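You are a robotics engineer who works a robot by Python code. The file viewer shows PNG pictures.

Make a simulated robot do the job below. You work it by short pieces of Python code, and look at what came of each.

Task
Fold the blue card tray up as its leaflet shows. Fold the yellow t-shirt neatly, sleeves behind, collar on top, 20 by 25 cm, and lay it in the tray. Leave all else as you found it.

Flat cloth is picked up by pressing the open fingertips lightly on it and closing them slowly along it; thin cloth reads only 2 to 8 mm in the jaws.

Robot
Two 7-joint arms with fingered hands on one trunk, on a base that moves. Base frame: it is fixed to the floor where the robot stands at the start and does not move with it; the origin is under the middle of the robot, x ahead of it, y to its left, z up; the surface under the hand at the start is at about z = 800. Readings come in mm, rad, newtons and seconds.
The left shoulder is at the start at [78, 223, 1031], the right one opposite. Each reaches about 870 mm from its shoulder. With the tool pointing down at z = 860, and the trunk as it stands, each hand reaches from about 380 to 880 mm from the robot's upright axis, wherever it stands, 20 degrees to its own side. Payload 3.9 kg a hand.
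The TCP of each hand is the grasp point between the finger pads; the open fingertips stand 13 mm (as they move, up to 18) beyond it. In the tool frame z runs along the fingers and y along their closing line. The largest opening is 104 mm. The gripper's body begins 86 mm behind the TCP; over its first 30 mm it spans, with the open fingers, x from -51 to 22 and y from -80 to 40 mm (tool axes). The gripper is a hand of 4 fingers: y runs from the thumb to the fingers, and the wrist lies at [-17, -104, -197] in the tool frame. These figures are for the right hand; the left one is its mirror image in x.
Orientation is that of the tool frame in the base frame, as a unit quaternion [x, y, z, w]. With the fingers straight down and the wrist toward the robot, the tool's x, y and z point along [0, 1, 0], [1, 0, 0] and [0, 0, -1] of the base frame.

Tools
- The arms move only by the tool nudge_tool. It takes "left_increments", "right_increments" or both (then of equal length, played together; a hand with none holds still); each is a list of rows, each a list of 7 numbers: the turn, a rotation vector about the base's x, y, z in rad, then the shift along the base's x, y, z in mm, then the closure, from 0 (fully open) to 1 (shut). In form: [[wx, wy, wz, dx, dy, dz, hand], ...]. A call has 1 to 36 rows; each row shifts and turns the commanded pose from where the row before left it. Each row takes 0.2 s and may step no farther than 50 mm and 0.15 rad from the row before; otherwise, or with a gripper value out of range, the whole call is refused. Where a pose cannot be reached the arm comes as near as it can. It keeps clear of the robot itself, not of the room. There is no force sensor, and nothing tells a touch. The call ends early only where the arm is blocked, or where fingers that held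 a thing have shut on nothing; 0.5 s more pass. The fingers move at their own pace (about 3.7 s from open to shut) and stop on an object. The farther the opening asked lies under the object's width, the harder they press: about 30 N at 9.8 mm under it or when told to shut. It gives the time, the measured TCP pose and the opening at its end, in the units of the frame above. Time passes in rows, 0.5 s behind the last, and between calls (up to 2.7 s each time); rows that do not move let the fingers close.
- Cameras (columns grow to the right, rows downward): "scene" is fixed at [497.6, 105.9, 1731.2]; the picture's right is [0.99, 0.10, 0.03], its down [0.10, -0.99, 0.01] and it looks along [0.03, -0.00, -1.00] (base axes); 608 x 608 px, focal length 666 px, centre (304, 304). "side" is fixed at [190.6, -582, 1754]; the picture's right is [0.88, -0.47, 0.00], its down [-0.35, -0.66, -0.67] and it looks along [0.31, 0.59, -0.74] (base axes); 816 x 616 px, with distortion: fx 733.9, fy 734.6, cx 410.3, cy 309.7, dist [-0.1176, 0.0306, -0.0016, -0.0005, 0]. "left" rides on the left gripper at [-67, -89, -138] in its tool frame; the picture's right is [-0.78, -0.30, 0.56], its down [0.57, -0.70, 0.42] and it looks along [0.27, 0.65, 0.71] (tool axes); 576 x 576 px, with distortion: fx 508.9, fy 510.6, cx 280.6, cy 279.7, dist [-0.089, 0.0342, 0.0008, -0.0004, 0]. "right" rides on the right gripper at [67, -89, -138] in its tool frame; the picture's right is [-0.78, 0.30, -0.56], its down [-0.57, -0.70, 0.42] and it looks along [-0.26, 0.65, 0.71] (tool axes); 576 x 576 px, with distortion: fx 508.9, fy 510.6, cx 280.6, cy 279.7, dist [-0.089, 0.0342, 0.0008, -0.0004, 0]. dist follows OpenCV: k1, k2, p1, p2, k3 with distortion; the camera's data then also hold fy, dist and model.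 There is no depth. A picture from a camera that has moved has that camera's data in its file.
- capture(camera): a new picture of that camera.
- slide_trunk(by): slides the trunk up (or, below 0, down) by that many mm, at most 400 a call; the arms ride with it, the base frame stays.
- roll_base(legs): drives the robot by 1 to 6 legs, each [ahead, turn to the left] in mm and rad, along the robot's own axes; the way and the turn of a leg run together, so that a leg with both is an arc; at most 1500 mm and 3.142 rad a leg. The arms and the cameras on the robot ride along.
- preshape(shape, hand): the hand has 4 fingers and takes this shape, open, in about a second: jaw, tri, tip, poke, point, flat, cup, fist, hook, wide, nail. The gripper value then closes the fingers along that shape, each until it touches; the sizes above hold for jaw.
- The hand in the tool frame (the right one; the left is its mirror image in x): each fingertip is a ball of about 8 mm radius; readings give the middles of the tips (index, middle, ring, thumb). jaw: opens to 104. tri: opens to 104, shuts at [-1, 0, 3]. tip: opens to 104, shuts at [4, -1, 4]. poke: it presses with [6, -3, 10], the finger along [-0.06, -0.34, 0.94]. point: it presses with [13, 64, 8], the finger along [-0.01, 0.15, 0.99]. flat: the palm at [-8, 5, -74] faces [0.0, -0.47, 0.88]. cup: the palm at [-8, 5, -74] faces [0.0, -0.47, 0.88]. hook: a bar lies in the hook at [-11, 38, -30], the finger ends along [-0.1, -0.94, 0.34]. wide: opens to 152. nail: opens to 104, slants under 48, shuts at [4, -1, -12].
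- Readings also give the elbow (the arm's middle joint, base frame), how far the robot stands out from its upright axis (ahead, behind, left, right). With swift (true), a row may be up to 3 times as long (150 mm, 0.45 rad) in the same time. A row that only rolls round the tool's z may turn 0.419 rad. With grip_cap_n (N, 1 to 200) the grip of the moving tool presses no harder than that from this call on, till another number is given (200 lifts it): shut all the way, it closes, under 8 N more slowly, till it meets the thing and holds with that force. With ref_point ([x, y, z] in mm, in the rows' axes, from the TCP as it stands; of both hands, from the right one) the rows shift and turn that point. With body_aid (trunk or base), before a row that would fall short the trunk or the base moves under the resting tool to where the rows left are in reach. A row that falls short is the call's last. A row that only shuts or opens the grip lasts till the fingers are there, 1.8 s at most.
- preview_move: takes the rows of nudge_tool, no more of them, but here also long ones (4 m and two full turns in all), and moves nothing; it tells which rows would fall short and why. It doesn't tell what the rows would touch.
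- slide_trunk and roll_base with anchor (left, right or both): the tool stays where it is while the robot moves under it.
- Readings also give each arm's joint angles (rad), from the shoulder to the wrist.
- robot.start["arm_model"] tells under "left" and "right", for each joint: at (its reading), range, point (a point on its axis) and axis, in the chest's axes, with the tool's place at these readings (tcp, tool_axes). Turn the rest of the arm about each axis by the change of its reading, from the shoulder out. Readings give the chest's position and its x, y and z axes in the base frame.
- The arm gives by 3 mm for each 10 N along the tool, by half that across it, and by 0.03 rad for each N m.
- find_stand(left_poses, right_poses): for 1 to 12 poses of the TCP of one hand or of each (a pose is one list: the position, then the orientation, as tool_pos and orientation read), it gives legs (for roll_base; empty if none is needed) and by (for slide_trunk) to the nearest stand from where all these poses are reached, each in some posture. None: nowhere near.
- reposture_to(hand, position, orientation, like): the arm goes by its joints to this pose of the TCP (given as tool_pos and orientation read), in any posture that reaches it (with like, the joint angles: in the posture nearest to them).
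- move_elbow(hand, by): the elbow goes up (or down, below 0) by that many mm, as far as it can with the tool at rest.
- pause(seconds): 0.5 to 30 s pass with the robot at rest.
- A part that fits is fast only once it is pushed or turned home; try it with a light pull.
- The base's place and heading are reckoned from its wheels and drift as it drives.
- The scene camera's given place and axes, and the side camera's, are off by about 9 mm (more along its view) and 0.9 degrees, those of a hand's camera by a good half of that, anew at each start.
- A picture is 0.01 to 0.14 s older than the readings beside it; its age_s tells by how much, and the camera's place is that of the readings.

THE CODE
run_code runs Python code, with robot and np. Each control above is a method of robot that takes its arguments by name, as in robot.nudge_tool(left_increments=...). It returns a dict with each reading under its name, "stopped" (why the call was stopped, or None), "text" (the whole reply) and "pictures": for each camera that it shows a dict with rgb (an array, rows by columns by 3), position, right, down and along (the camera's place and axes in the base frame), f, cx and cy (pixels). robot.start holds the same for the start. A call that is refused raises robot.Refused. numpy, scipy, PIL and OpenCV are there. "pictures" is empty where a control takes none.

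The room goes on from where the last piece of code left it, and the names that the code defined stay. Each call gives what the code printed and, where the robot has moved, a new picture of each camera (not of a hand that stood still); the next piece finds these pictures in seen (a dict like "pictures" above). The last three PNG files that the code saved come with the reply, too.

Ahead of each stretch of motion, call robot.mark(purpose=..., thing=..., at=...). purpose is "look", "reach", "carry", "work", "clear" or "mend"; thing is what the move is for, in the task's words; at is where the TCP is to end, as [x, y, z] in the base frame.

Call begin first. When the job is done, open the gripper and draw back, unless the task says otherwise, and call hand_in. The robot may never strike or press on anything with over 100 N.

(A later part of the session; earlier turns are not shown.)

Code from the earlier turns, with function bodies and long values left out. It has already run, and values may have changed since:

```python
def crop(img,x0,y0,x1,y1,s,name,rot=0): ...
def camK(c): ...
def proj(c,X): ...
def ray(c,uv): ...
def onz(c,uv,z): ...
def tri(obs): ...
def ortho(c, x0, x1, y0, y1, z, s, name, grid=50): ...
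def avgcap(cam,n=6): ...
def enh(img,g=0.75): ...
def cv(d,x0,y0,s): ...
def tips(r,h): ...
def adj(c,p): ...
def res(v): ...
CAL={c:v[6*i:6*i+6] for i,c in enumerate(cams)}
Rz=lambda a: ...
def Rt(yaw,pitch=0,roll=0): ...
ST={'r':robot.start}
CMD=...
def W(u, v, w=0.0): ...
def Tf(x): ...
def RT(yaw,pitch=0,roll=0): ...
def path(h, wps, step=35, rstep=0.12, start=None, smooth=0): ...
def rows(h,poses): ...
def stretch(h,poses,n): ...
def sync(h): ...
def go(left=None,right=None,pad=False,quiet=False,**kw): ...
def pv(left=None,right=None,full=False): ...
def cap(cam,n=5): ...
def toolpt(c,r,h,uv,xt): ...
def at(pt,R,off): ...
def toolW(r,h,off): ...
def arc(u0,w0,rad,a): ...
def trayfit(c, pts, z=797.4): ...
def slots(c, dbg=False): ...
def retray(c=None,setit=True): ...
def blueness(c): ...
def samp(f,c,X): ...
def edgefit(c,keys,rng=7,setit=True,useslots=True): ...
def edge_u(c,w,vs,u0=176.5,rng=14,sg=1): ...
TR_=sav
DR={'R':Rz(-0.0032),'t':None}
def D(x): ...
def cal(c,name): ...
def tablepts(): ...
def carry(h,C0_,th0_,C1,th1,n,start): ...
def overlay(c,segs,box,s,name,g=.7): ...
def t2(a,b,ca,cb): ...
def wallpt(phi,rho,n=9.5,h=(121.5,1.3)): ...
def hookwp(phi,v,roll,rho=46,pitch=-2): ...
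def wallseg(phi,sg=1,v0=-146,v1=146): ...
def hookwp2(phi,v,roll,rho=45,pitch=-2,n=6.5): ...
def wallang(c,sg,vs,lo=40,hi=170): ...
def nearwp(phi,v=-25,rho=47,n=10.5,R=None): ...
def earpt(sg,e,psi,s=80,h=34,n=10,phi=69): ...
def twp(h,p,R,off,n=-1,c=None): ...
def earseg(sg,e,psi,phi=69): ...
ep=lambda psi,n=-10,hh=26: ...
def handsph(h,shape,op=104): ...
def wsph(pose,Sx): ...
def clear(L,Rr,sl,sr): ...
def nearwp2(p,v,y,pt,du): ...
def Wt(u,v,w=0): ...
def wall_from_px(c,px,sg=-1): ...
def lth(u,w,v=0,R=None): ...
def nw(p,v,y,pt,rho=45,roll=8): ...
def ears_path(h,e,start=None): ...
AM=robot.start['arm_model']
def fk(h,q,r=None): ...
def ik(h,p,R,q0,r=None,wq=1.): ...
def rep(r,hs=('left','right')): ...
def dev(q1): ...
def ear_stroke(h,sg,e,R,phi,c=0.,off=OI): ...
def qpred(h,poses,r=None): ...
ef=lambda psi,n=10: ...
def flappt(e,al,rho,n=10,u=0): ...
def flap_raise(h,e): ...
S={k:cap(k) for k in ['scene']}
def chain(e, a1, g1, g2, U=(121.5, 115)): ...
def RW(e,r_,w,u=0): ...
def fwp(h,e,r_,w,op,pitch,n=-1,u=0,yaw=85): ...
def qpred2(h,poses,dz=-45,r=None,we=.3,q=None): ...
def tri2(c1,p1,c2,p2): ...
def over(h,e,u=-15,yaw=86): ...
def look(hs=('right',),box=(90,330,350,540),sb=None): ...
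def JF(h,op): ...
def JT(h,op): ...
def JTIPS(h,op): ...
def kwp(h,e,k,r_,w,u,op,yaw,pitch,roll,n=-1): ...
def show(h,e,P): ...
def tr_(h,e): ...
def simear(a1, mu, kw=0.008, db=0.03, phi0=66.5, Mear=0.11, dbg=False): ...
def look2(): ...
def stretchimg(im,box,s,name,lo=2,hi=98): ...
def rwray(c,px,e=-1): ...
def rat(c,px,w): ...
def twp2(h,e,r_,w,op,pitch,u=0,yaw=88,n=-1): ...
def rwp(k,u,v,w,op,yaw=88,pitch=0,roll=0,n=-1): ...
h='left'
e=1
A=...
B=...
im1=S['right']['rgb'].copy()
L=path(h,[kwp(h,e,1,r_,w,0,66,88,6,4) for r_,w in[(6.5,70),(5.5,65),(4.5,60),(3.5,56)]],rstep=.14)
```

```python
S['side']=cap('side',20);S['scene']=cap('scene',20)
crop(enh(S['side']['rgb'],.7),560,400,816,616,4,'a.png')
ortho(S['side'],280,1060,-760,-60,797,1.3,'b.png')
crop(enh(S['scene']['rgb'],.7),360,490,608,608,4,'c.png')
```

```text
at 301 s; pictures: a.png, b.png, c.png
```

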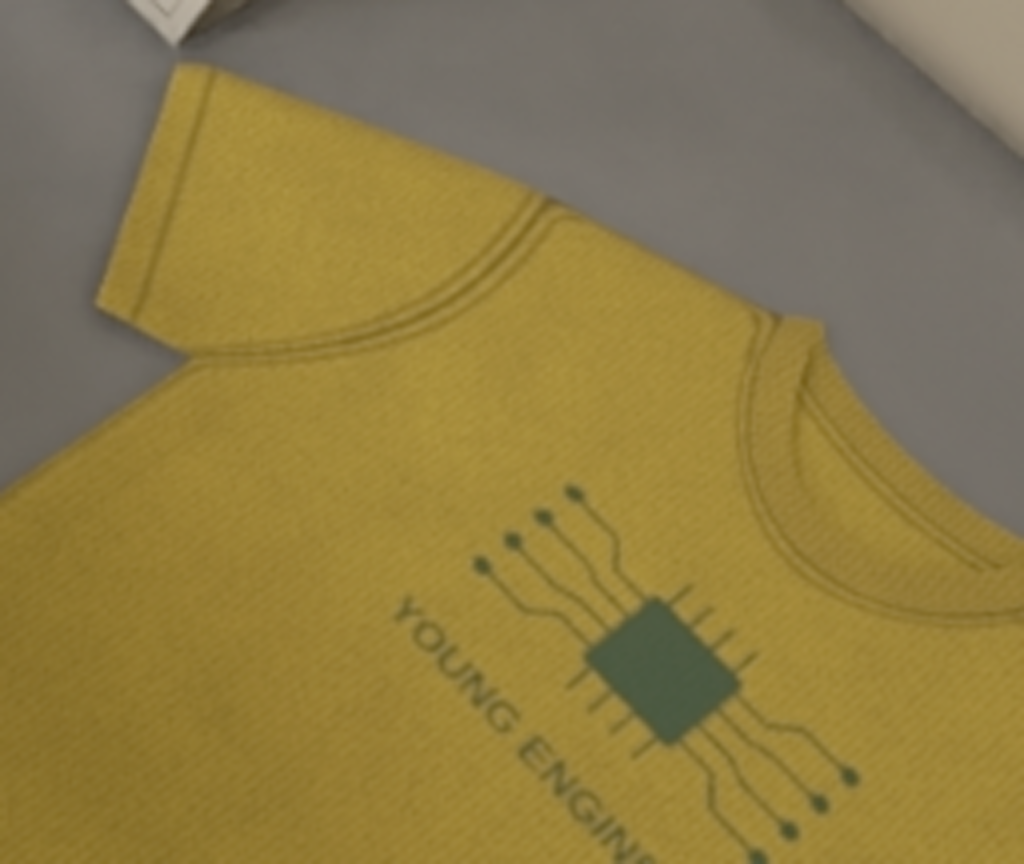

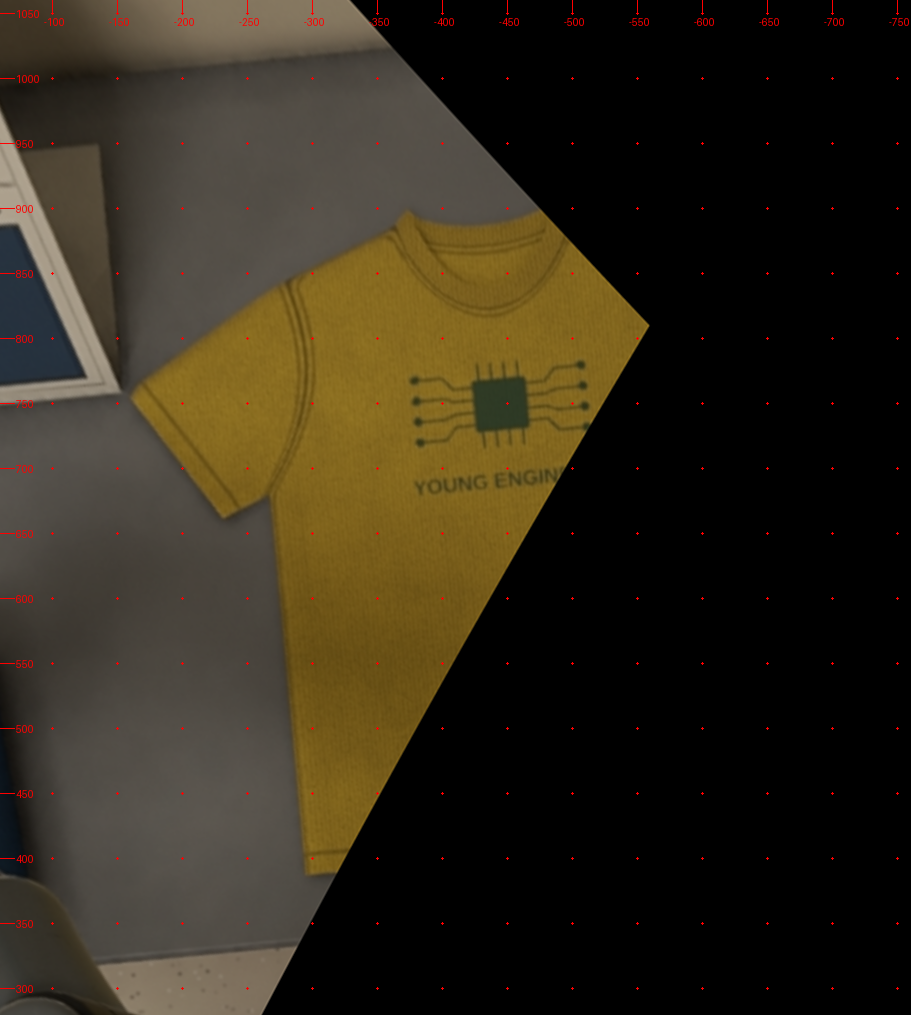

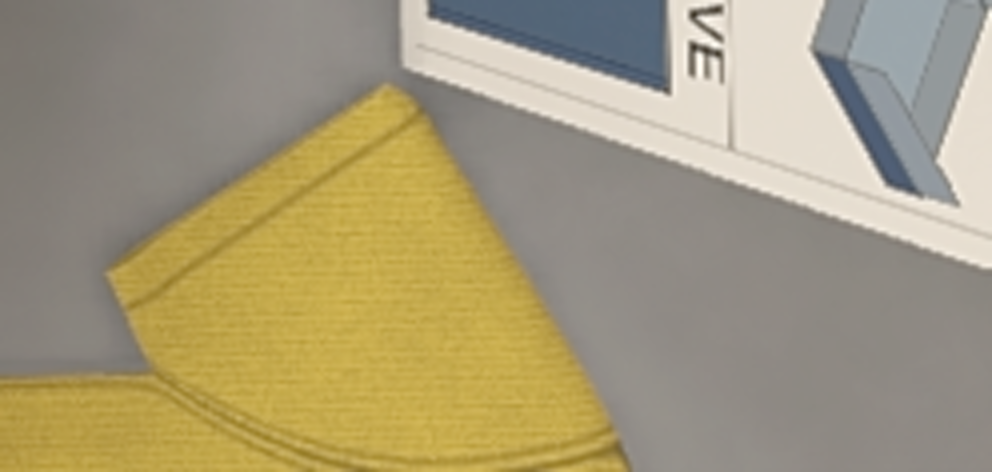

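```python
SH={'O':np.array([749.,-444.,796.]),'th':5.3}
def SW(a,b,z=0): return SH['O']+Rz(np.radians(SH['th']))@np.array([a,b,z],float)
def RS(yaw,pitch=0,roll=0): return Rt(SH['th']+yaw,pitch,roll)
print(Rz(1.0)[0],RS(90,0,20).round(2))
def standr(X,Y,hd,cz):
    R=Rz(np.radians(hd));return {'chest axes':R.T.tolist(),'chest position':[X,Y,cz]}
lo_,hi_=np.array(AM['right']['range']).T
def feas(h,poses,st,q0,dz=0):
    q=np.array(q0,float);out=[]
    for p in poses:
        for _ in range(2):
            o=qpred2(h,[p],dz=dz,r=st,we=.03,q=q)[0];q=o[:7]
        out.append(o)
    out=np.array(out);m=np.minimum(out[:,:7]-lo_,hi_-out[:,:7])
    return out,m
def tuckposes(roll=20,af=75,an=-295):
    Rr_=RS(90,0,roll);Rl_=RS(-90,0,0)
    return ([(SW(af,b,z),Rr_) for b,z in[(-100,12),(40,170),(-70,12),(100,12),(-40,170),(70,12)]],
            [(SW(an,b,z),Rl_) for b,z in[(-100,12),(-10,110),(-70,12),(100,12),(10,110),(70,12)]])
qR=[1.3,.7,-1.5,1.2,2.2,-.9,-1.0];qL=[1.2,1.0,-1.4,1.8,2.0,-.9,-.8]
for X,Y,hd,cz in[(60,-320,5,1130),(90,-350,5,1130),(60,-420,15,1130),(70,-480,25,1130),(40,-480,25,1130)]:
  for roll in(0,-20,20):
    Pr,Pl=tuckposes(roll);st=standr(X,Y,hd,cz)
    a,ma=feas('right',Pr,st,qR);b,mb=feas('left',Pl,st,qL)
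    print((X,Y,hd,cz),roll,'R err',a[:,7].max().round(1),'q4min',a[:,3].min().round(2),'marg',ma.min(0).round(2).tolist(),'| L',b[:,7].max().round(1),mb.min(0).round(2).tolist())
```

```text
[ 0.54030231 -0.84147098  0.        ] [[-0.94 -0.09 -0.34]
 [-0.09  1.   -0.03]
 [ 0.34 -0.   -0.94]]
(60, -320, 5, 1130) 0 R err 46.7 q4min 0.36 marg [1.47, 0.66, 1.83, 0.32, 1.27, 0.42, 1.35] | L 0.0 [1.38, 0.55, 0.86, 0.32, 1.56, 1.17, 2.6]
(60, -320, 5, 1130) -20 R err 4.6 q4min 0.3 marg [1.5, 0.89, 0.89, 0.27, 0.34, 0.73, 1.11] | L 0.0 [1.38, 0.55, 0.86, 0.32, 1.56, 1.17, 2.6]
(60, -320, 5, 1130) 20 R err 91.8 q4min 0.36 marg [1.48, 0.67, 1.86, 0.33, 1.27, 0.31, 1.54] | L 0.0 [1.38, 0.55, 0.86, 0.32, 1.56, 1.17, 2.6]
(90, -350, 5, 1130) 0 R err 24.5 q4min 0.36 marg [1.46, 0.61, 1.82, 0.32, 1.26, 0.37, 1.39] | L 0.0 [1.41, 0.66, 0.83, 0.19, 1.62, 1.16, 2.45]
(90, -350, 5, 1130) -20 R err 0.0 q4min 0.84 marg [1.52, 1.01, 0.95, 0.8, 0.34, 0.84, 1.2] | L 0.0 [1.41, 0.66, 0.83, 0.19, 1.62, 1.16, 2.45]
(90, -350, 5, 1130) 20 R err 69.9 q4min 0.36 marg [1.47, 0.62, 1.87, 0.32, 1.27, 0.26, 1.58] | L 0.0 [1.41, 0.66, 0.83, 0.19, 1.62, 1.16, 2.45]
(60, -420, 15, 1130) 0 R err 20.7 q4min 0.36 marg [1.49, 0.71, 1.83, 0.32, 1.26, 0.4, 1.45] | L 0.0 [1.41, 0.66, 0.89, 0.33, 1.38, 1.15, 2.77]
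(60, -420, 15, 1130) -20 R err 0.0 q4min 0.95 marg [1.53, 1.06, 0.93, 0.92, 0.43, 0.89, 1.33] | L 0.0 [1.41, 0.66, 0.89, 0.33, 1.38, 1.15, 2.77]
(60, -420, 15, 1130) 20 R err 65.6 q4min 0.36 marg [1.5, 0.72, 1.9, 0.32, 1.27, 0.3, 1.64] | L 0.0 [1.41, 0.66, 0.89, 0.33, 1.38, 1.15, 2.77]
(70, -480, 25, 1130) 0 R err 1.3 q4min 0.16 marg [1.55, 0.64, 0.95, 0.12, 0.26, 0.11, 1.46] | L 0.0 [1.41, 0.64, 0.92, 0.42, 1.16, 1.11, 2.46]
(70, -480, 25, 1130) -20 R err 0.0 q4min 1.23 marg [1.63, 1.29, 1.0, 1.04, 0.65, 0.97, 1.58] | L 0.0 [1.41, 0.64, 0.92, 0.42, 1.16, 1.11, 2.46]
(70, -480, 25, 1130) 20 R err 45.9 q4min 0.36 marg [1.55, 0.82, 1.95, 0.32, 1.27, 0.24, 1.68] | L 0.0 [1.41, 0.64, 0.92, 0.42, 1.16, 1.11, 2.46]
(40, -480, 25, 1130) 0 R err 20.1 q4min 0.36 marg [1.53, 0.82, 1.86, 0.32, 1.26, 0.39, 1.49] | L 0.0 [1.4, 0.6, 0.94, 0.54, 1.07, 1.1, 2.37]
(40, -480, 25, 1130) -20 R err 0.0 q4min 0.96 marg [1.58, 1.17, 0.94, 0.93, 0.51, 0.93, 1.45] | L 0.0 [1.4, 0.6, 0.94, 0.54, 1.07, 1.1, 2.37]
(40, -480, 25, 1130) 20 R err 64.6 q4min 0.36 marg [1.55, 0.83, 1.94, 0.32, 1.27, 0.31, 1.68] | L 0.0 [1.4, 0.6, 0.94, 0.54, 1.07, 1.1, 2.37]
at 301 s; pictures: none, as the robot has not moved
```

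```python
import inspect
print(CMD, TR_, DR, CAL.keys() if hasattr(CAL,'keys') else CAL)
c=cap('scene'); s=cap('side')
from PIL import Image
Image.fromarray(np.clip(c['rgb'],0,255).astype(np.uint8)).resize((1216,1216)).save('sc.png')
Image.fromarray(np.clip(s['rgb'],0,255).astype(np.uint8)).resize((1632,1232)).save('sd.png')
```

```text
{'left': [array([361.56164704, 255.95923306, 862.33716793]), array([[ 0.97376377,  0.20896073, -0.09010848],
       [ 0.21672869, -0.97232156,  0.08728952],
       [-0.06937434, -0.10452846, -0.99209929]]), 0.3653846153846154], 'right': [array([399.85604015,   5.73170881, 800.09444876]), array([[-0.98937837, -0.14532572, -0.0032979 ],
       [-0.14536313,  0.98912371,  0.02244636],
       [ 0.        ,  0.02268733, -0.99974261]]), 0.038461538461538436]} {'C': array([405.6620597 ,  75.50216073, 797.4       ]), 'th': np.float64(10.12890052987971)} {'R': array([[ 0.99999488,  0.00319999,  0.        ],
       [-0.00319999,  0.99999488, -0.        ],
       [-0.        ,  0.        ,  1.        ]]), 't': array([-0.50593961, -1.56198914,  0.        ])} dict_keys(['scene', 'side', 'left', 'right'])
at 303 s; pictures: sc.png, sd.png
```

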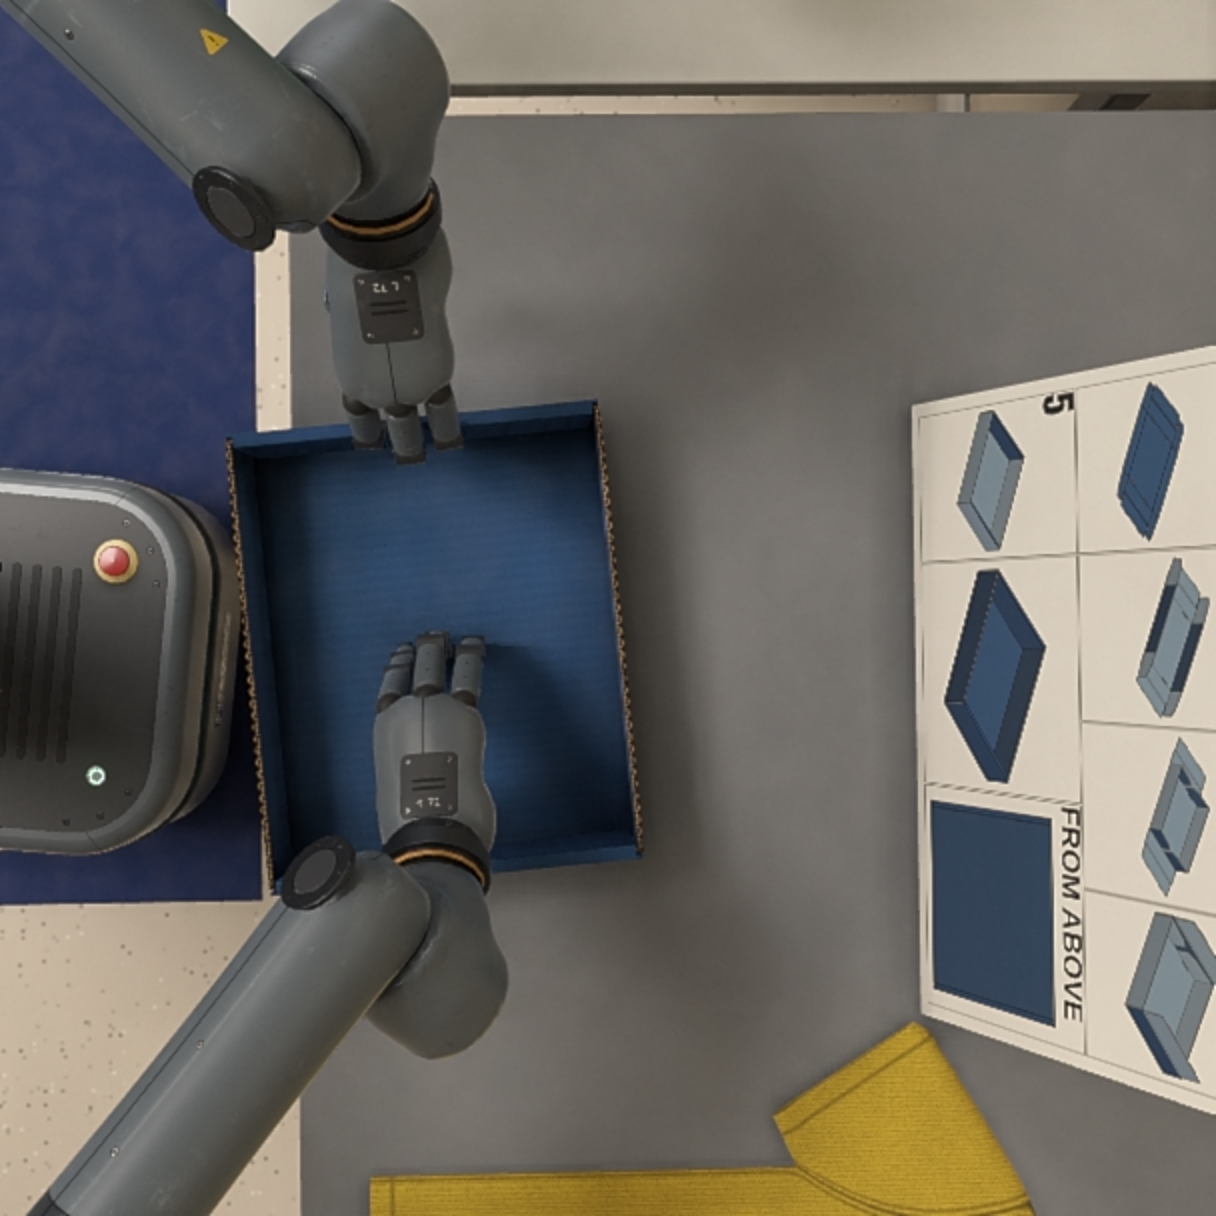

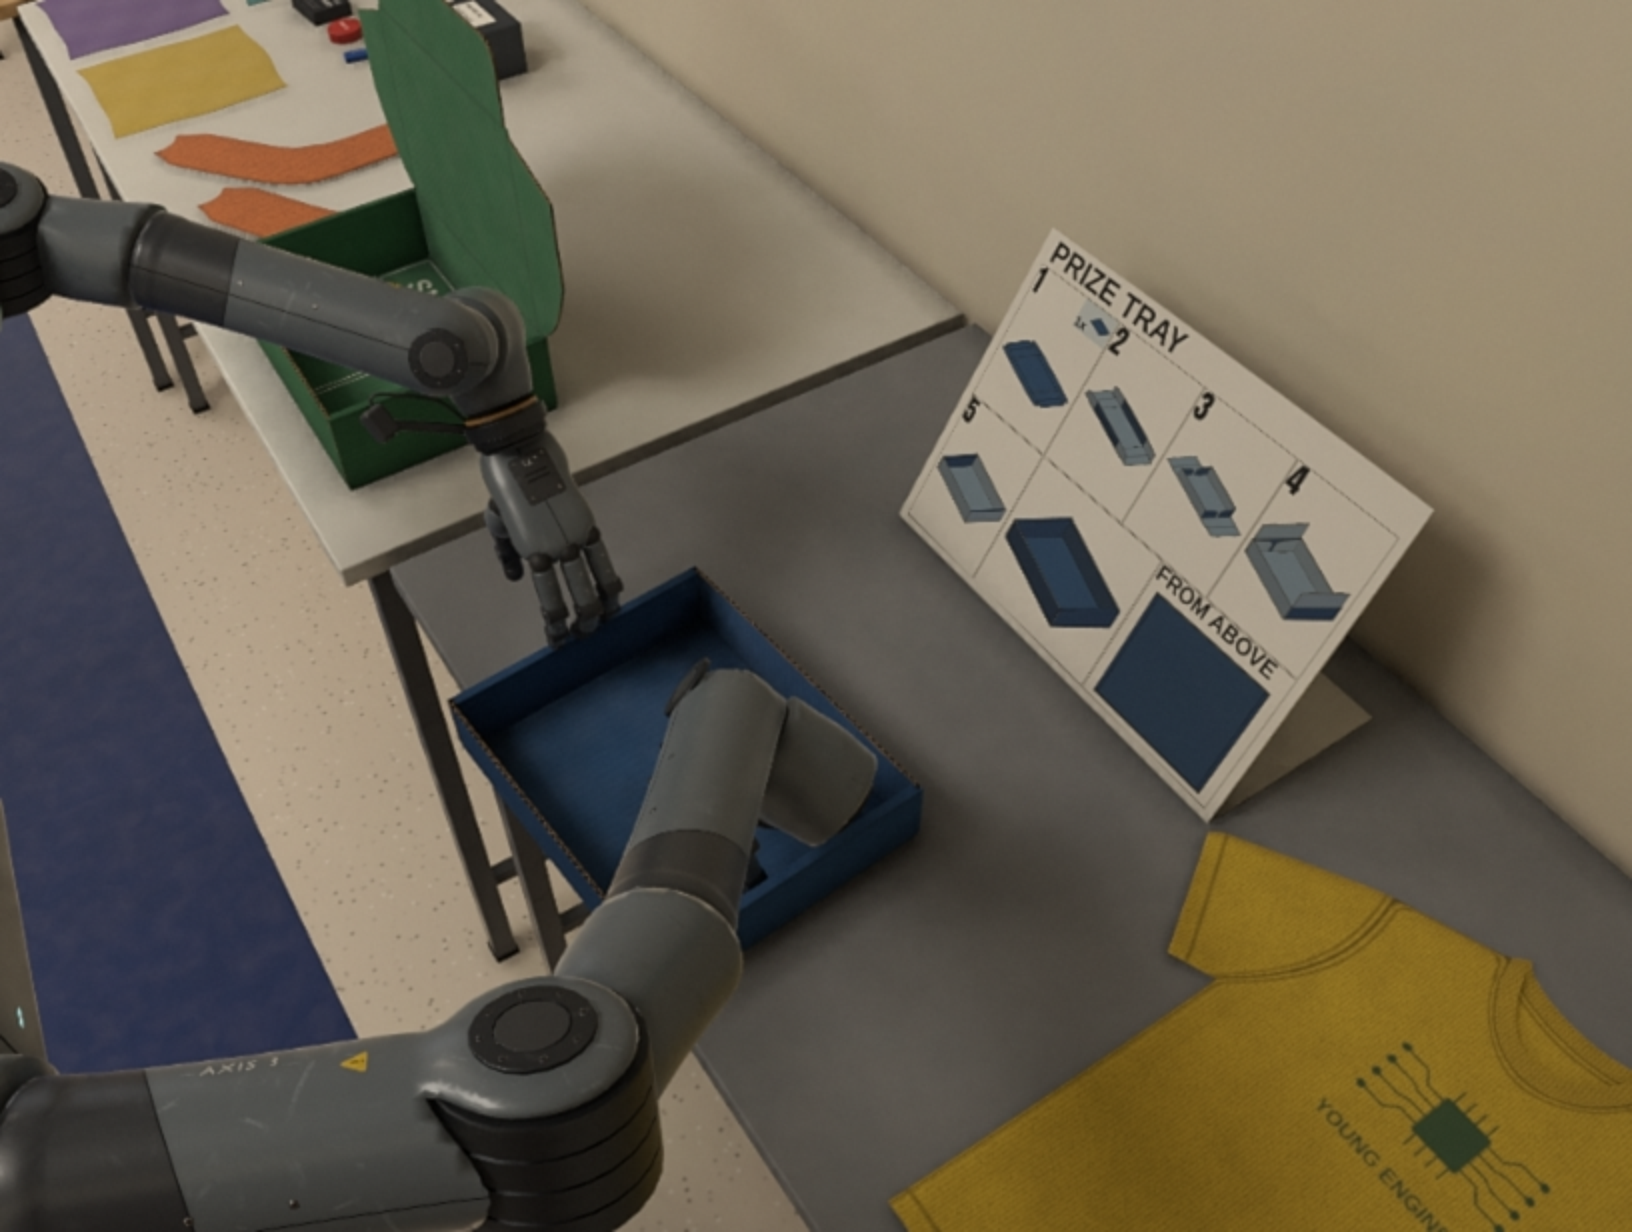

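```python
def TW(C,th,u,v,w): return np.r_[C,797.4]+Rz(np.radians(th))@np.array([u,v,w],float)
op=100
def towpose(C,th,u,v,w,yaw=105.8):
    R=Rt(th+yaw,0,0);J=JTIPS('right',op);m=(J[2]+J[3])/2
    return (at(TW(C,th,u,v,w),R,m),R,1-op/104)
C0_=TR_['C'][:2];th0=TR_['th'];C1_=np.array([515,132.]);th1=6
Rp=path('right',[(CMD['right'][0]+[0,0,24],None,None,-2),towpose(C0_,th0,104,35,22)+(35,),towpose(C0_,th0,113,35,22)+(-1,),towpose(C1_,th1,113,35,22)+(20,)])
pv(right=Rp);o=qpred('right',Rp);print(o[-1].round(2))
print(ST['r']['text'])
```

```text
right hand would fall short: row 6, 7, 8, 9, 10, 11, 12, 13, 14, 15 (row 6: the arm is stretched; short by 16.0 mm and 0.035 rad; no clear posture reaches the last pose from here; it does with the base 300.0 mm ahead and 0.0 to the left; with body_aid the robot looks for a place from which the rows are in reach)
right fingertips at the last pose, as now bent (base frame): [[576.0, 219.0, 817.0], [597.0, 229.0, 816.0], [620.0, 238.0, 820.0], [630.0, 118.0, 819.0]]
right qmin [1.35, -0.07, -1.65, 0.36, 1.59, -1.34, -1.52, 0.0] 
     qmax [1.47, 0.7, -0.81, 1.43, 2.3, -0.76, -1.09, 117.43]
[ 1.3800e+00 -7.0000e-02 -8.9000e-01  3.6000e-01  1.5900e+00 -9.5000e-01
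 -1.4500e+00  1.1743e+02]
clock: 297.8
left_tool_pos: [361.7, 252.4, 872.9]
left_orientation: [0.993, 0.104, -0.032, -0.038]
left_opening: 64.1
left_shape: jaw
left_fingertips: [[-11.2, 40.9, 3.8], [10.8, 40.1, 2.0], [33.1, 40.9, 0.5], [-0.2, -40.8, 3.2]]
left_joint angles: [1.152, 1.431, -1.328, 1.834, 2.103, -0.942, -0.918]
left_elbow: [69.1, 473.1, 1194.3]
right_tool_pos: [402.0, 7.8, 811.0]
right_orientation: [-0.073, 0.997, 0.013, 0.007]
right_opening: 90.7
right_shape: jaw
right_fingertips: [[11.9, 56.6, 2.4], [-11.9, 58.0, 3.2], [-35.7, 57.7, 0.3], [-0.1, -57.9, 1.3]]
right_joint angles: [1.449, 0.684, -1.649, 1.415, 2.281, -0.74, -1.114]
right_elbow: [205.0, -307.2, 1165.8]
left joints allow a turn about the tool's z of: [2.618, -3.316]
trunk travel left (down, up): [-613.0, 327.0]
robot x, y, heading: [-159.7, -1.0, -0.003]
stands out: [640.0, 240.0, 550.0, 380.0]
chest position: [-165.2, -1.3, 1160.0]
chest axes: [[1.0, -0.0041, 0.0043], [0.0041, 1.0, 0.0009], [-0.0043, -0.0008, 1.0]]
at 305 s; pictures: scene, side
```

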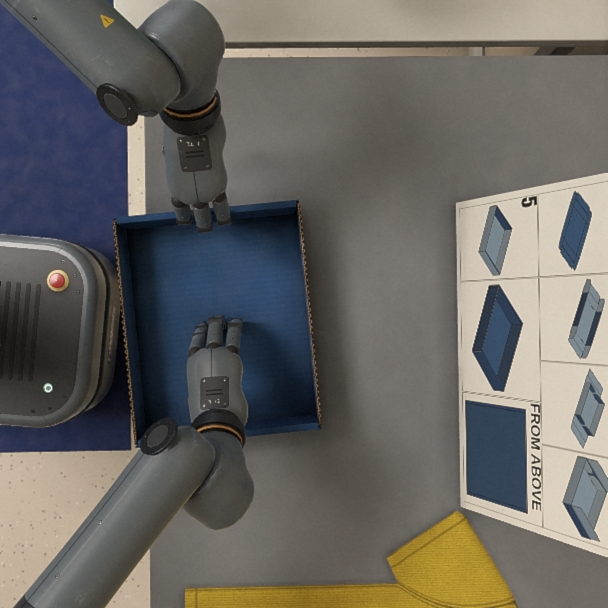

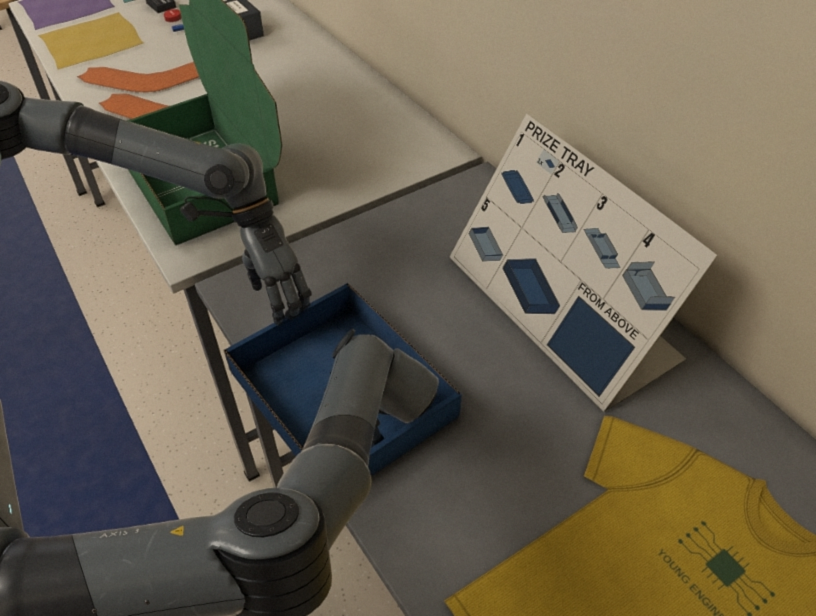

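```python
RL=RT(-90,0,0)
cl=lambda op:1-op/104
pA=W(-13,146,88);pB=W(-13,146,34)
Lp=path('left',[(CMD['left'][0]+[0,0,24],None,cl(60),-2),(pA,RL,cl(44),-2),(pB,RL,cl(36),-3)],smooth=0)
C1_=np.array([512,135.]);th1=6
Ltow=path('left',[(TW(C1_,th1,-13,146,35),Rt(th1-90,0,0),1,25)],start=Lp[-1])
pv(left=Lp+Ltow);qpred('left',Lp+Ltow)
Rp=path('right',[(CMD['right'][0]+[0,0,20],None,None,-2),(W(-30,-110,110),RT(85,0,0),cl(80),-5)])
print(clear(Lp,Rp,'jaw','jaw'))
print(np.round([W(0,0,0)*0+p[0] for p in Rp]))
```

```text
every row is in reach
left fingertips at the last pose, as now bent (base frame): [[478.0, 237.0, 829.0], [500.0, 239.0, 829.0], [521.0, 241.0, 833.0], [480.0, 320.0, 830.0]]
left qmin [1.08, 0.96, -1.34, 1.0, 2.08, -1.2, -1.39, 0.0] 
     qmax [1.18, 1.44, -1.22, 1.88, 2.19, -0.79, -0.89, 0.0]
[149, 151, 138, 126, 129, 136, 151]
[[400.   6. 810.]
 [400.   6. 820.]
 [399.  -3. 838.]
 [398. -12. 855.]
 [397. -21. 872.]
 [396. -29. 890.]
 [395. -38. 907.]]
at 307 s; pictures: scene, side
```

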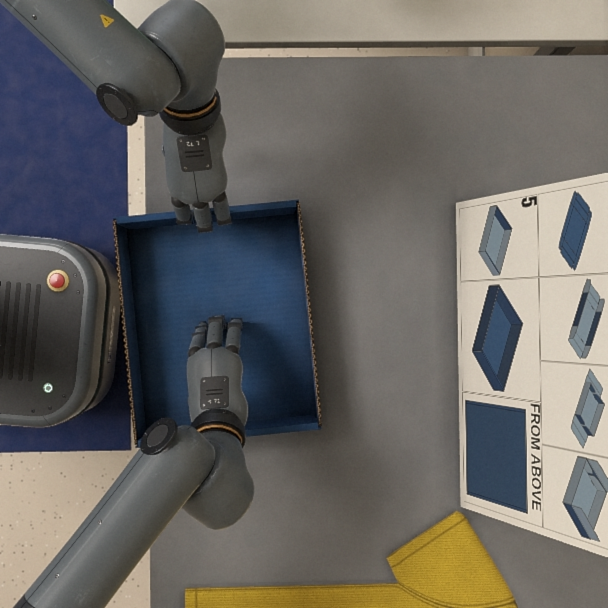

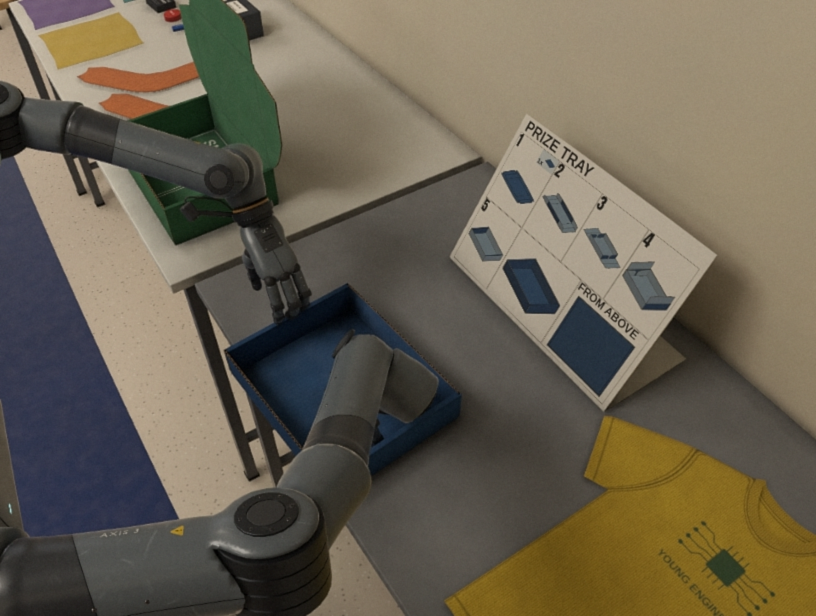

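```python
print(CMD['left'][0],ST['r']['left_tool_pos'],ST['r']['clock'])
cr0=cap('right')
robot.mark(purpose='reach',thing='blue card tray',at=[float(x) for x in Lp[-1][0]])
r=go(left=Lp)
cr=cap('right');cl_=cap('left')
Image.fromarray(np.hstack([cr0['rgb'],cr['rgb']]).astype(np.uint8)).resize((1728,864),Image.BICUBIC).save('a.png')
```

```text
[361.56164704 255.95923306 862.33716793] [361.7, 252.4, 872.9] 297.8
left [368.5, 217.3, 831.7] err [1.3 0.4 0.3] [ 0.     0.    -0.003] open 37.4 q [1.09, 1.35, -1.35, 1.83, 2.08, -0.79, -0.99] elbow [81.1, 466.1, 1171.1]
t 312.0 stopped None chest [-163.4, -0.4, 1159.5] []
at 312 s; pictures: scene, left, side, a.png
```

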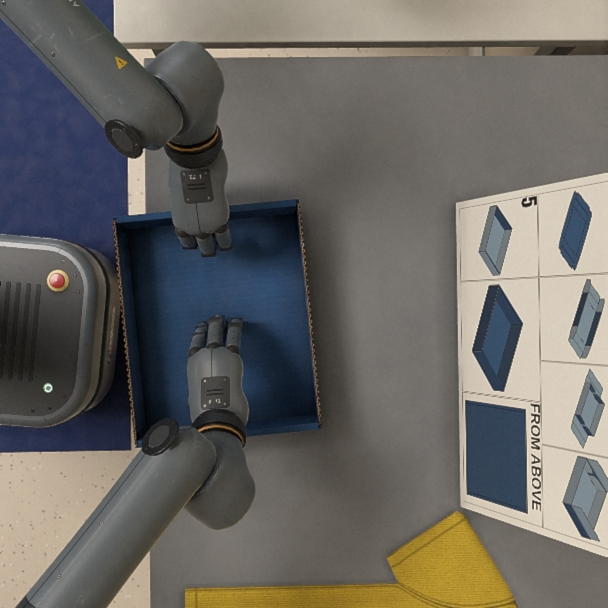

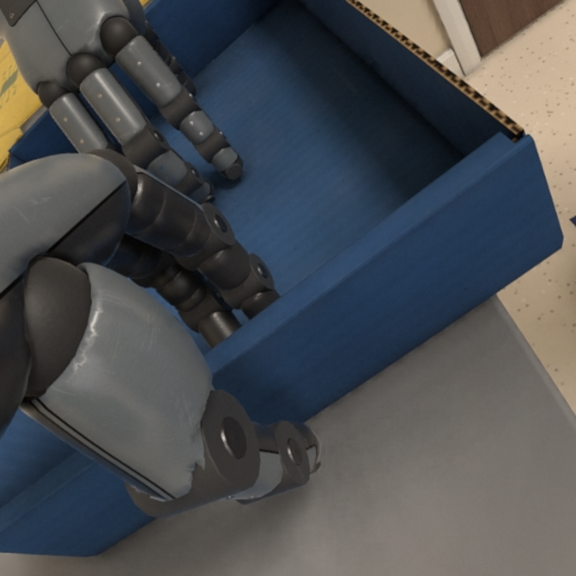

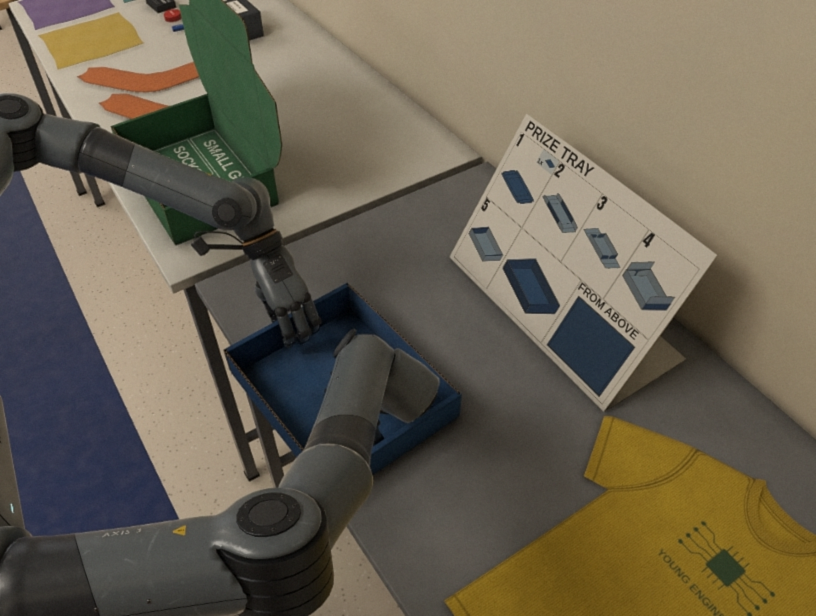

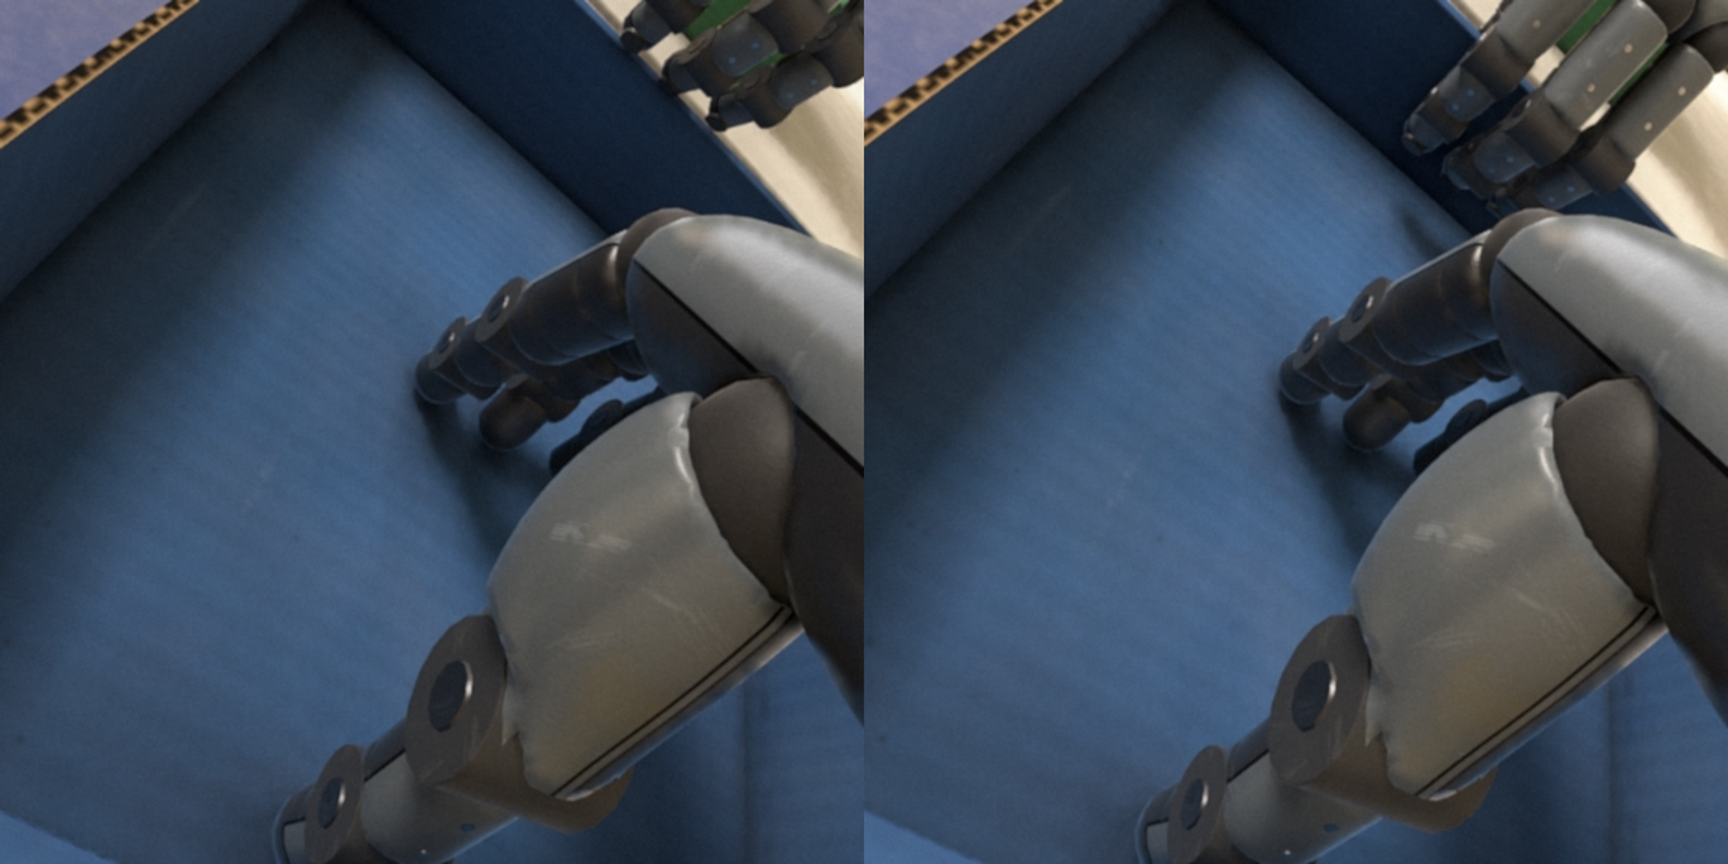

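```python
print(qR,qL)
def laypose(h,C,th,u,v,w,toe=15,roll=7,pitch=0):
    s=1 if h=='right' else -1
    return [TW(C,th,s*u,v,w),Rt(th+90+s*toe,pitch,s*roll),1.]
def pickpose(h,z,toe=15,roll=7,b=72):
    s=1 if h=='right' else -1
    return [SW(-96,-s*b,z),RS(s*toe,0,s*roll),1.]
# sign check of roll: wrist offset in tool frame
for h in('right','left'):
    p=pickpose(h,10);s=1 if h=='right' else -1
    print(h,'wrist',(p[0]+p[1]@np.array([-17*s,-104,-197])).round(),'tips z',np.round([(p[0]+p[1]@t)[2] for t in JTIPS(h,60)],1))
for toe,roll in((0,7),(10,7),(15,7),(20,7),(10,12),(20,0)):
    print(toe,roll,clear([pickpose('left',10,toe,roll)],[pickpose('right',10,toe,roll)],'jaw','jaw'))
q0={'right':[0.3,0.5,-0.6,1.5,0.5,0.5,0.],'left':None}
print(robot.start['left_joint angles'],robot.start['right_joint angles'],lo_,hi_)
```

```text
[1.3, 0.7, -1.5, 1.2, 2.2, -0.9, -1.0] [1.2, 1.0, -1.4, 1.8, 2.0, -0.9, -0.8]
right wrist [ 577. -599.  999.] tips z [801.7 800.7 801.8 803.5]
left wrist [ 551. -323.  999.] tips z [801.7 800.7 801.8 803.5]
0 7 [5]
10 7 [39]
15 7 [56]
20 7 [74]
10 12 [65]
20 0 [41]
[0.379, 1.267, 0.195, 2.15, 1.234, -1.679, 0.593] [1.004, 0.773, -0.787, 1.943, 0.74, -1.628, 1.091] [-1.15192 -0.40143 -2.56563  0.03491 -2.86234 -2.00713 -3.00197] [2.96706 2.56563 2.56563 2.51327 2.86234 2.00713 3.00197]
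at 312 s; pictures: none, as the robot has not moved
```

```python
import time
t0=time.time()
def chain(h,C,th):
    return [laypose(h,C,th,72,110,330),laypose(h,C,th,72,120,255),laypose(h,C,th,72,0,140),laypose(h,C,th,72,-100,25)]
qS={'right':[0.8,0.6,-0.8,1.6,0.8,-1.4,0.8],'left':[0.8,0.6,-0.8,1.6,0.8,-1.4,0.8]}
for C,th in(((512,135),6),((512,125),-8)):
  for st in((70,-480,60),(120,-330,60),(120,-300,70),(150,-300,75),(100,-250,60),(60,-200,50),(150,-350,80)):
    out=[]
    for h in('right','left'):
        o,m=feas(h,chain(h,np.array(C,float),th),standr(*st,1160),qS[h])
        out.append((h[0],'err',o[:,7].round().astype(int).tolist(),'marg',round(m.min(),2),int(np.unravel_index(m.argmin(),m.shape)[1])+1,'q6',o[:,5].round(1).tolist()))
    print(C,th,st,out)
print(time.time()-t0)
```

```text
(512, 135) 6 (70, -480, 60) [('r', 'err', [88, 88, 20, 11], 'marg', np.float64(0.0), 4, 'q6', [-1.0, -0.9, -1.1, -1.2]), ('l', 'err', [0, 0, 0, 0], 'marg', np.float64(0.45), 4, 'q6', [-1.4, -1.3, -1.3, -1.1])]
(512, 135) 6 (120, -330, 60) [('r', 'err', [0, 0, 0, 0], 'marg', np.float64(0.37), 6, 'q6', [-1.6, -1.4, -0.9, -0.6]), ('l', 'err', [0, 0, 0, 0], 'marg', np.float64(0.19), 6, 'q6', [-1.8, -1.6, -1.6, -1.4])]
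(512, 135) 6 (120, -300, 70) [('r', 'err', [0, 0, 0, 0], 'marg', np.float64(0.49), 4, 'q6', [-1.5, -1.3, -0.9, -0.6]), ('l', 'err', [0, 0, 0, 0], 'marg', np.float64(0.2), 6, 'q6', [-1.8, -1.6, -1.5, -1.4])]
(512, 135) 6 (150, -300, 75) [('r', 'err', [0, 0, 0, 0], 'marg', np.float64(0.38), 4, 'q6', [-1.5, -1.2, -0.9, -0.6]), ('l', 'err', [0, 0, 0, 0], 'marg', np.float64(0.21), 6, 'q6', [-1.8, -1.6, -1.5, -1.4])]
(512, 135) 6 (100, -250, 60) [('r', 'err', [0, 0, 0, 0], 'marg', np.float64(0.48), 6, 'q6', [-1.5, -1.3, -0.9, -0.7]), ('l', 'err', [0, 0, 0, 0], 'marg', np.float64(0.06), 6, 'q6', [-1.9, -1.8, -1.7, -1.5])]
(512, 135) 6 (60, -200, 50) [('r', 'err', [0, 0, 0, 0], 'marg', np.float64(0.41), 6, 'q6', [-1.6, -1.3, -1.0, -0.7]), ('l', 'err', [0, 0, 0, 0], 'marg', np.float64(0.0), 6, 'q6', [-2.0, -1.9, -1.8, -1.6])]
(512, 135) 6 (150, -350, 80) [('r', 'err', [0, 0, 0, 0], 'marg', np.float64(0.46), 4, 'q6', [-1.5, -1.2, -0.9, -0.6]), ('l', 'err', [0, 0, 0, 0], 'marg', np.float64(0.33), 6, 'q6', [-1.7, -1.5, -1.4, -1.3])]
(512, 125) -8 (70, -480, 60) [('r', 'err', [64, 64, 6, 53], 'marg', np.float64(0.0), 5, 'q6', [-1.0, -0.9, -1.1, -1.2]), ('l', 'err', [9, 6, 0, 0], 'marg', np.float64(0.33), 4, 'q6', [-1.1, -1.0, -1.1, -1.0])]
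(512, 125) -8 (120, -330, 60) [('r', 'err', [0, 0, 0, 0], 'marg', np.float64(0.42), 4, 'q6', [-1.5, -1.2, -0.8, -0.5]), ('l', 'err', [0, 0, 0, 0], 'marg', np.float64(0.35), 6, 'q6', [-1.7, -1.4, -1.4, -1.3])]
(512, 125) -8 (120, -300, 70) [('r', 'err', [0, 0, 0, 0], 'marg', np.float64(0.28), 4, 'q6', [-1.4, -1.2, -0.8, -0.5]), ('l', 'err', [0, 0, 0, 0], 'marg', np.float64(0.36), 6, 'q6', [-1.6, -1.4, -1.4, -1.3])]
(512, 125) -8 (150, -300, 75) [('r', 'err', [0, 0, 0, 0], 'marg', np.float64(0.22), 4, 'q6', [-1.4, -1.2, -0.8, -0.1]), ('l', 'err', [0, 0, 0, 0], 'marg', np.float64(0.37), 6, 'q6', [-1.6, -1.4, -1.3, -1.3])]
(512, 125) -8 (100, -250, 60) [('r', 'err', [0, 0, 0, 0], 'marg', np.float64(0.3), 4, 'q6', [-1.4, -1.2, -0.8, -0.5]), ('l', 'err', [0, 0, 0, 0], 'marg', np.float64(0.24), 6, 'q6', [-1.8, -1.6, -1.5, -1.4])]
(512, 125) -8 (60, -200, 50) [('r', 'err', [0, 0, 0, 0], 'marg', np.float64(0.42), 4, 'q6', [-1.5, -1.2, -0.9, -0.6]), ('l', 'err', [0, 0, 0, 0], 'marg', np.float64(0.13), 6, 'q6', [-1.9, -1.7, -1.6, -1.5])]
(512, 125) -8 (150, -350, 80) [('r', 'err', [0, 0, 0, 0], 'marg', np.float64(0.27), 4, 'q6', [-1.4, -1.2, -0.8, -0.5]), ('l', 'err', [0, 0, 0, 0], 'marg', np.float64(0.42), 2, 'q6', [-1.5, -1.3, -1.2, -1.1])]
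4.739322185516357
at 312 s; pictures: none, as the robot has not moved
```

```python
p0=CMD['right'][0]
Rp=path('right',[(p0+[0,0,22],None,None,-2),(p0+[0,0,90],None,cl(84),-3),(p0+[-10,-50,135],None,cl(74),-2)])
Lp=path('left',[(None,None,cl(36),-1),(None,None,1.,-6)])
print(clear(Lp,Rp,'jaw','jaw'));pv(left=Lp,right=Rp)
robot.mark(purpose='reach',thing='blue card tray',at=[float(x) for x in Lp[-1][0]])
r=go(left=Lp,right=Rp,grip_cap_n=10)
print(r['left_fingertips'])
```

```text
[107, 103, 100, 100, 105, 137, 169]
every row is in reach
left fingertips at the last pose, as now bent (base frame): [[364.0, 191.0, 828.0], [383.0, 193.0, 828.0], [404.0, 197.0, 831.0], [363.0, 244.0, 829.0]]
right fingertips at the last pose, as now bent (base frame): [[369.0, 10.0, 933.0], [392.0, 14.0, 932.0], [415.0, 18.0, 936.0], [398.0, -101.0, 933.0]]
left [370.1, 216.8, 830.6] err [ 2.9 -0.1 -0.8] [-0.     0.004 -0.005] open 3.8 q [1.09, 1.35, -1.35, 1.83, 2.08, -0.79, -0.99] elbow [82.2, 466.1, 1172.0]
right [389.3, -44.2, 934.2] err [-0.6  0.1 -0.9] [-0.001  0.     0.002] open 72.5 q [1.64, 0.98, -1.62, 1.67, 2.38, -0.88, -1.04] elbow [170.9, -365.9, 1242.9]
t 316.8 stopped None chest [-160.6, -0.3, 1160.1] []
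[[-6.5, 7.9, 4.2], [11.0, 8.5, 4.3], [30.0, 7.4, -0.4], [-0.3, -13.0, 4.0]]
at 317 s; pictures: scene, right, left, side
```

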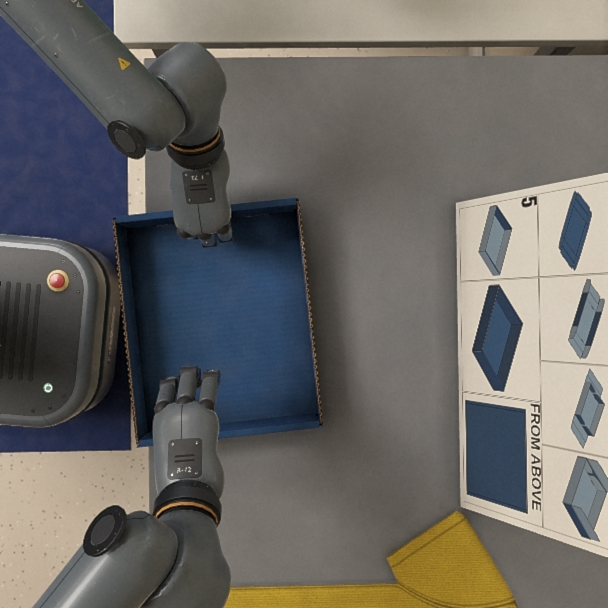

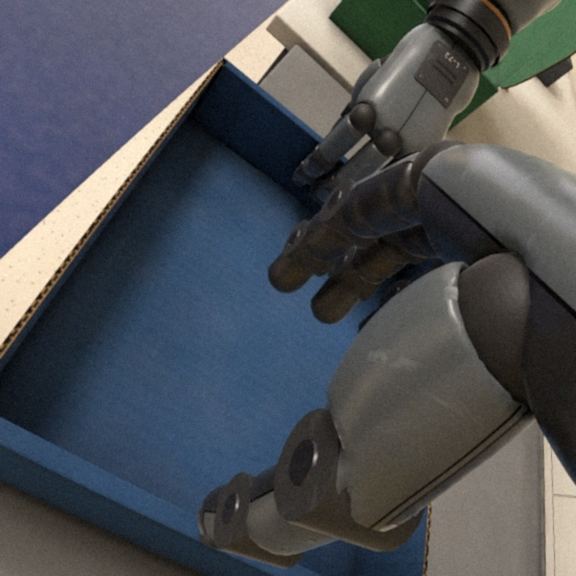

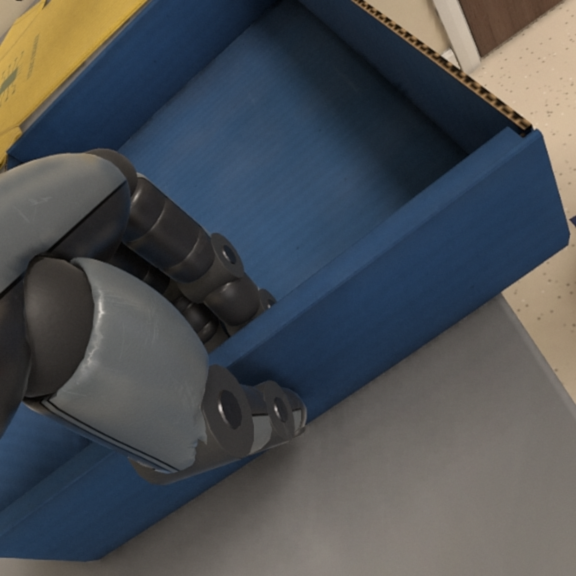

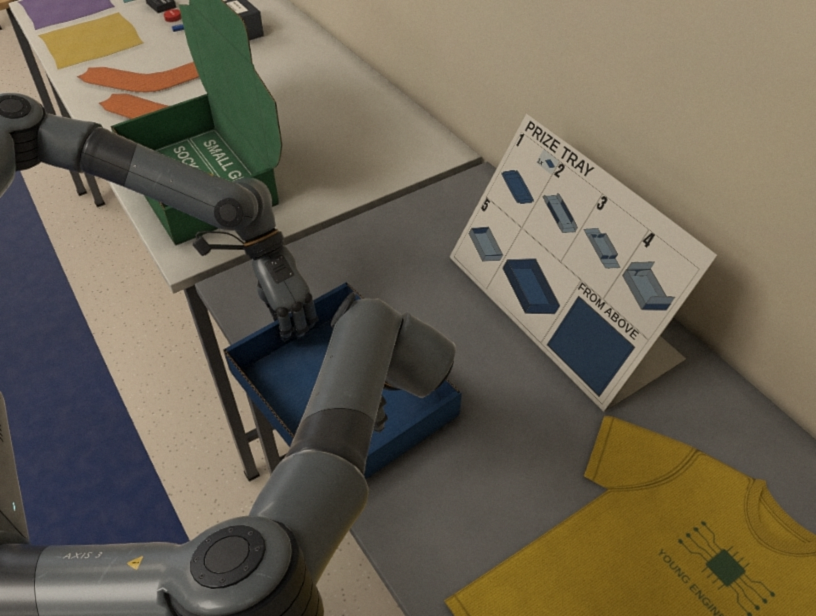

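```python
C1_=np.array([514,140.]);th1=7
pm=CMD['left'][0]
pe=TW(C1_,th1,-13,146,34)
Lp=path('left',[(pm+(pe-pm)*.1+[0,0,2],Rt(TR_['th']-90-.3,0,0),None,-1),(pe-(pe-pm)*.1+[0,0,2],Rt(th1-90+.3,0,0),None,-5),(pe,Rt(th1-90,0,0),None,-1)])
Rp=path('right',[((350,-290,990),Rt(72,0,-8),cl(66),-7)])
pv(left=Lp,right=Rp);qpred('right',Rp)
robot.mark(purpose='carry',thing='blue card tray',at=[float(x) for x in pe])
r=go(left=Lp,right=Rp)
```

```text
every row is in reach
left fingertips at the last pose, as now bent (base frame): [[478.0, 274.0, 828.0], [496.0, 277.0, 828.0], [515.0, 279.0, 832.0], [483.0, 296.0, 829.0]]
right fingertips at the last pose, as now bent (base frame): [[353.0, -244.0, 984.0], [374.0, -251.0, 987.0], [394.0, -258.0, 994.0], [336.0, -334.0, 986.0]]
right qmin [1.66, 1.11, -1.76, 1.77, 2.24, -0.84, -1.01, 0.0] 
     qmax [1.73, 1.79, -1.65, 2.08, 2.36, -0.8, -0.94, 0.0]
left [486.2, 282.3, 831.1] err [ 2.9 -1.  -0.3] [ 0.002  0.004 -0.002] open 3.1 q [1.14, 0.98, -1.22, 1.02, 2.18, -1.19, -1.38] elbow [154.1, 396.8, 1131.1]
right [349.6, -290.7, 989.5] err [-0.4 -0.7 -0.5] [0.004 0.001 0.003] open 65.0 q [1.71, 1.79, -1.74, 2.07, 2.25, -0.83, -0.96] elbow [-19.1, -489.2, 1270.0]
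t 318.9 stopped None chest [-160.5, -0.2, 1160.6] []
at 319 s; pictures: scene, right, left, side
```

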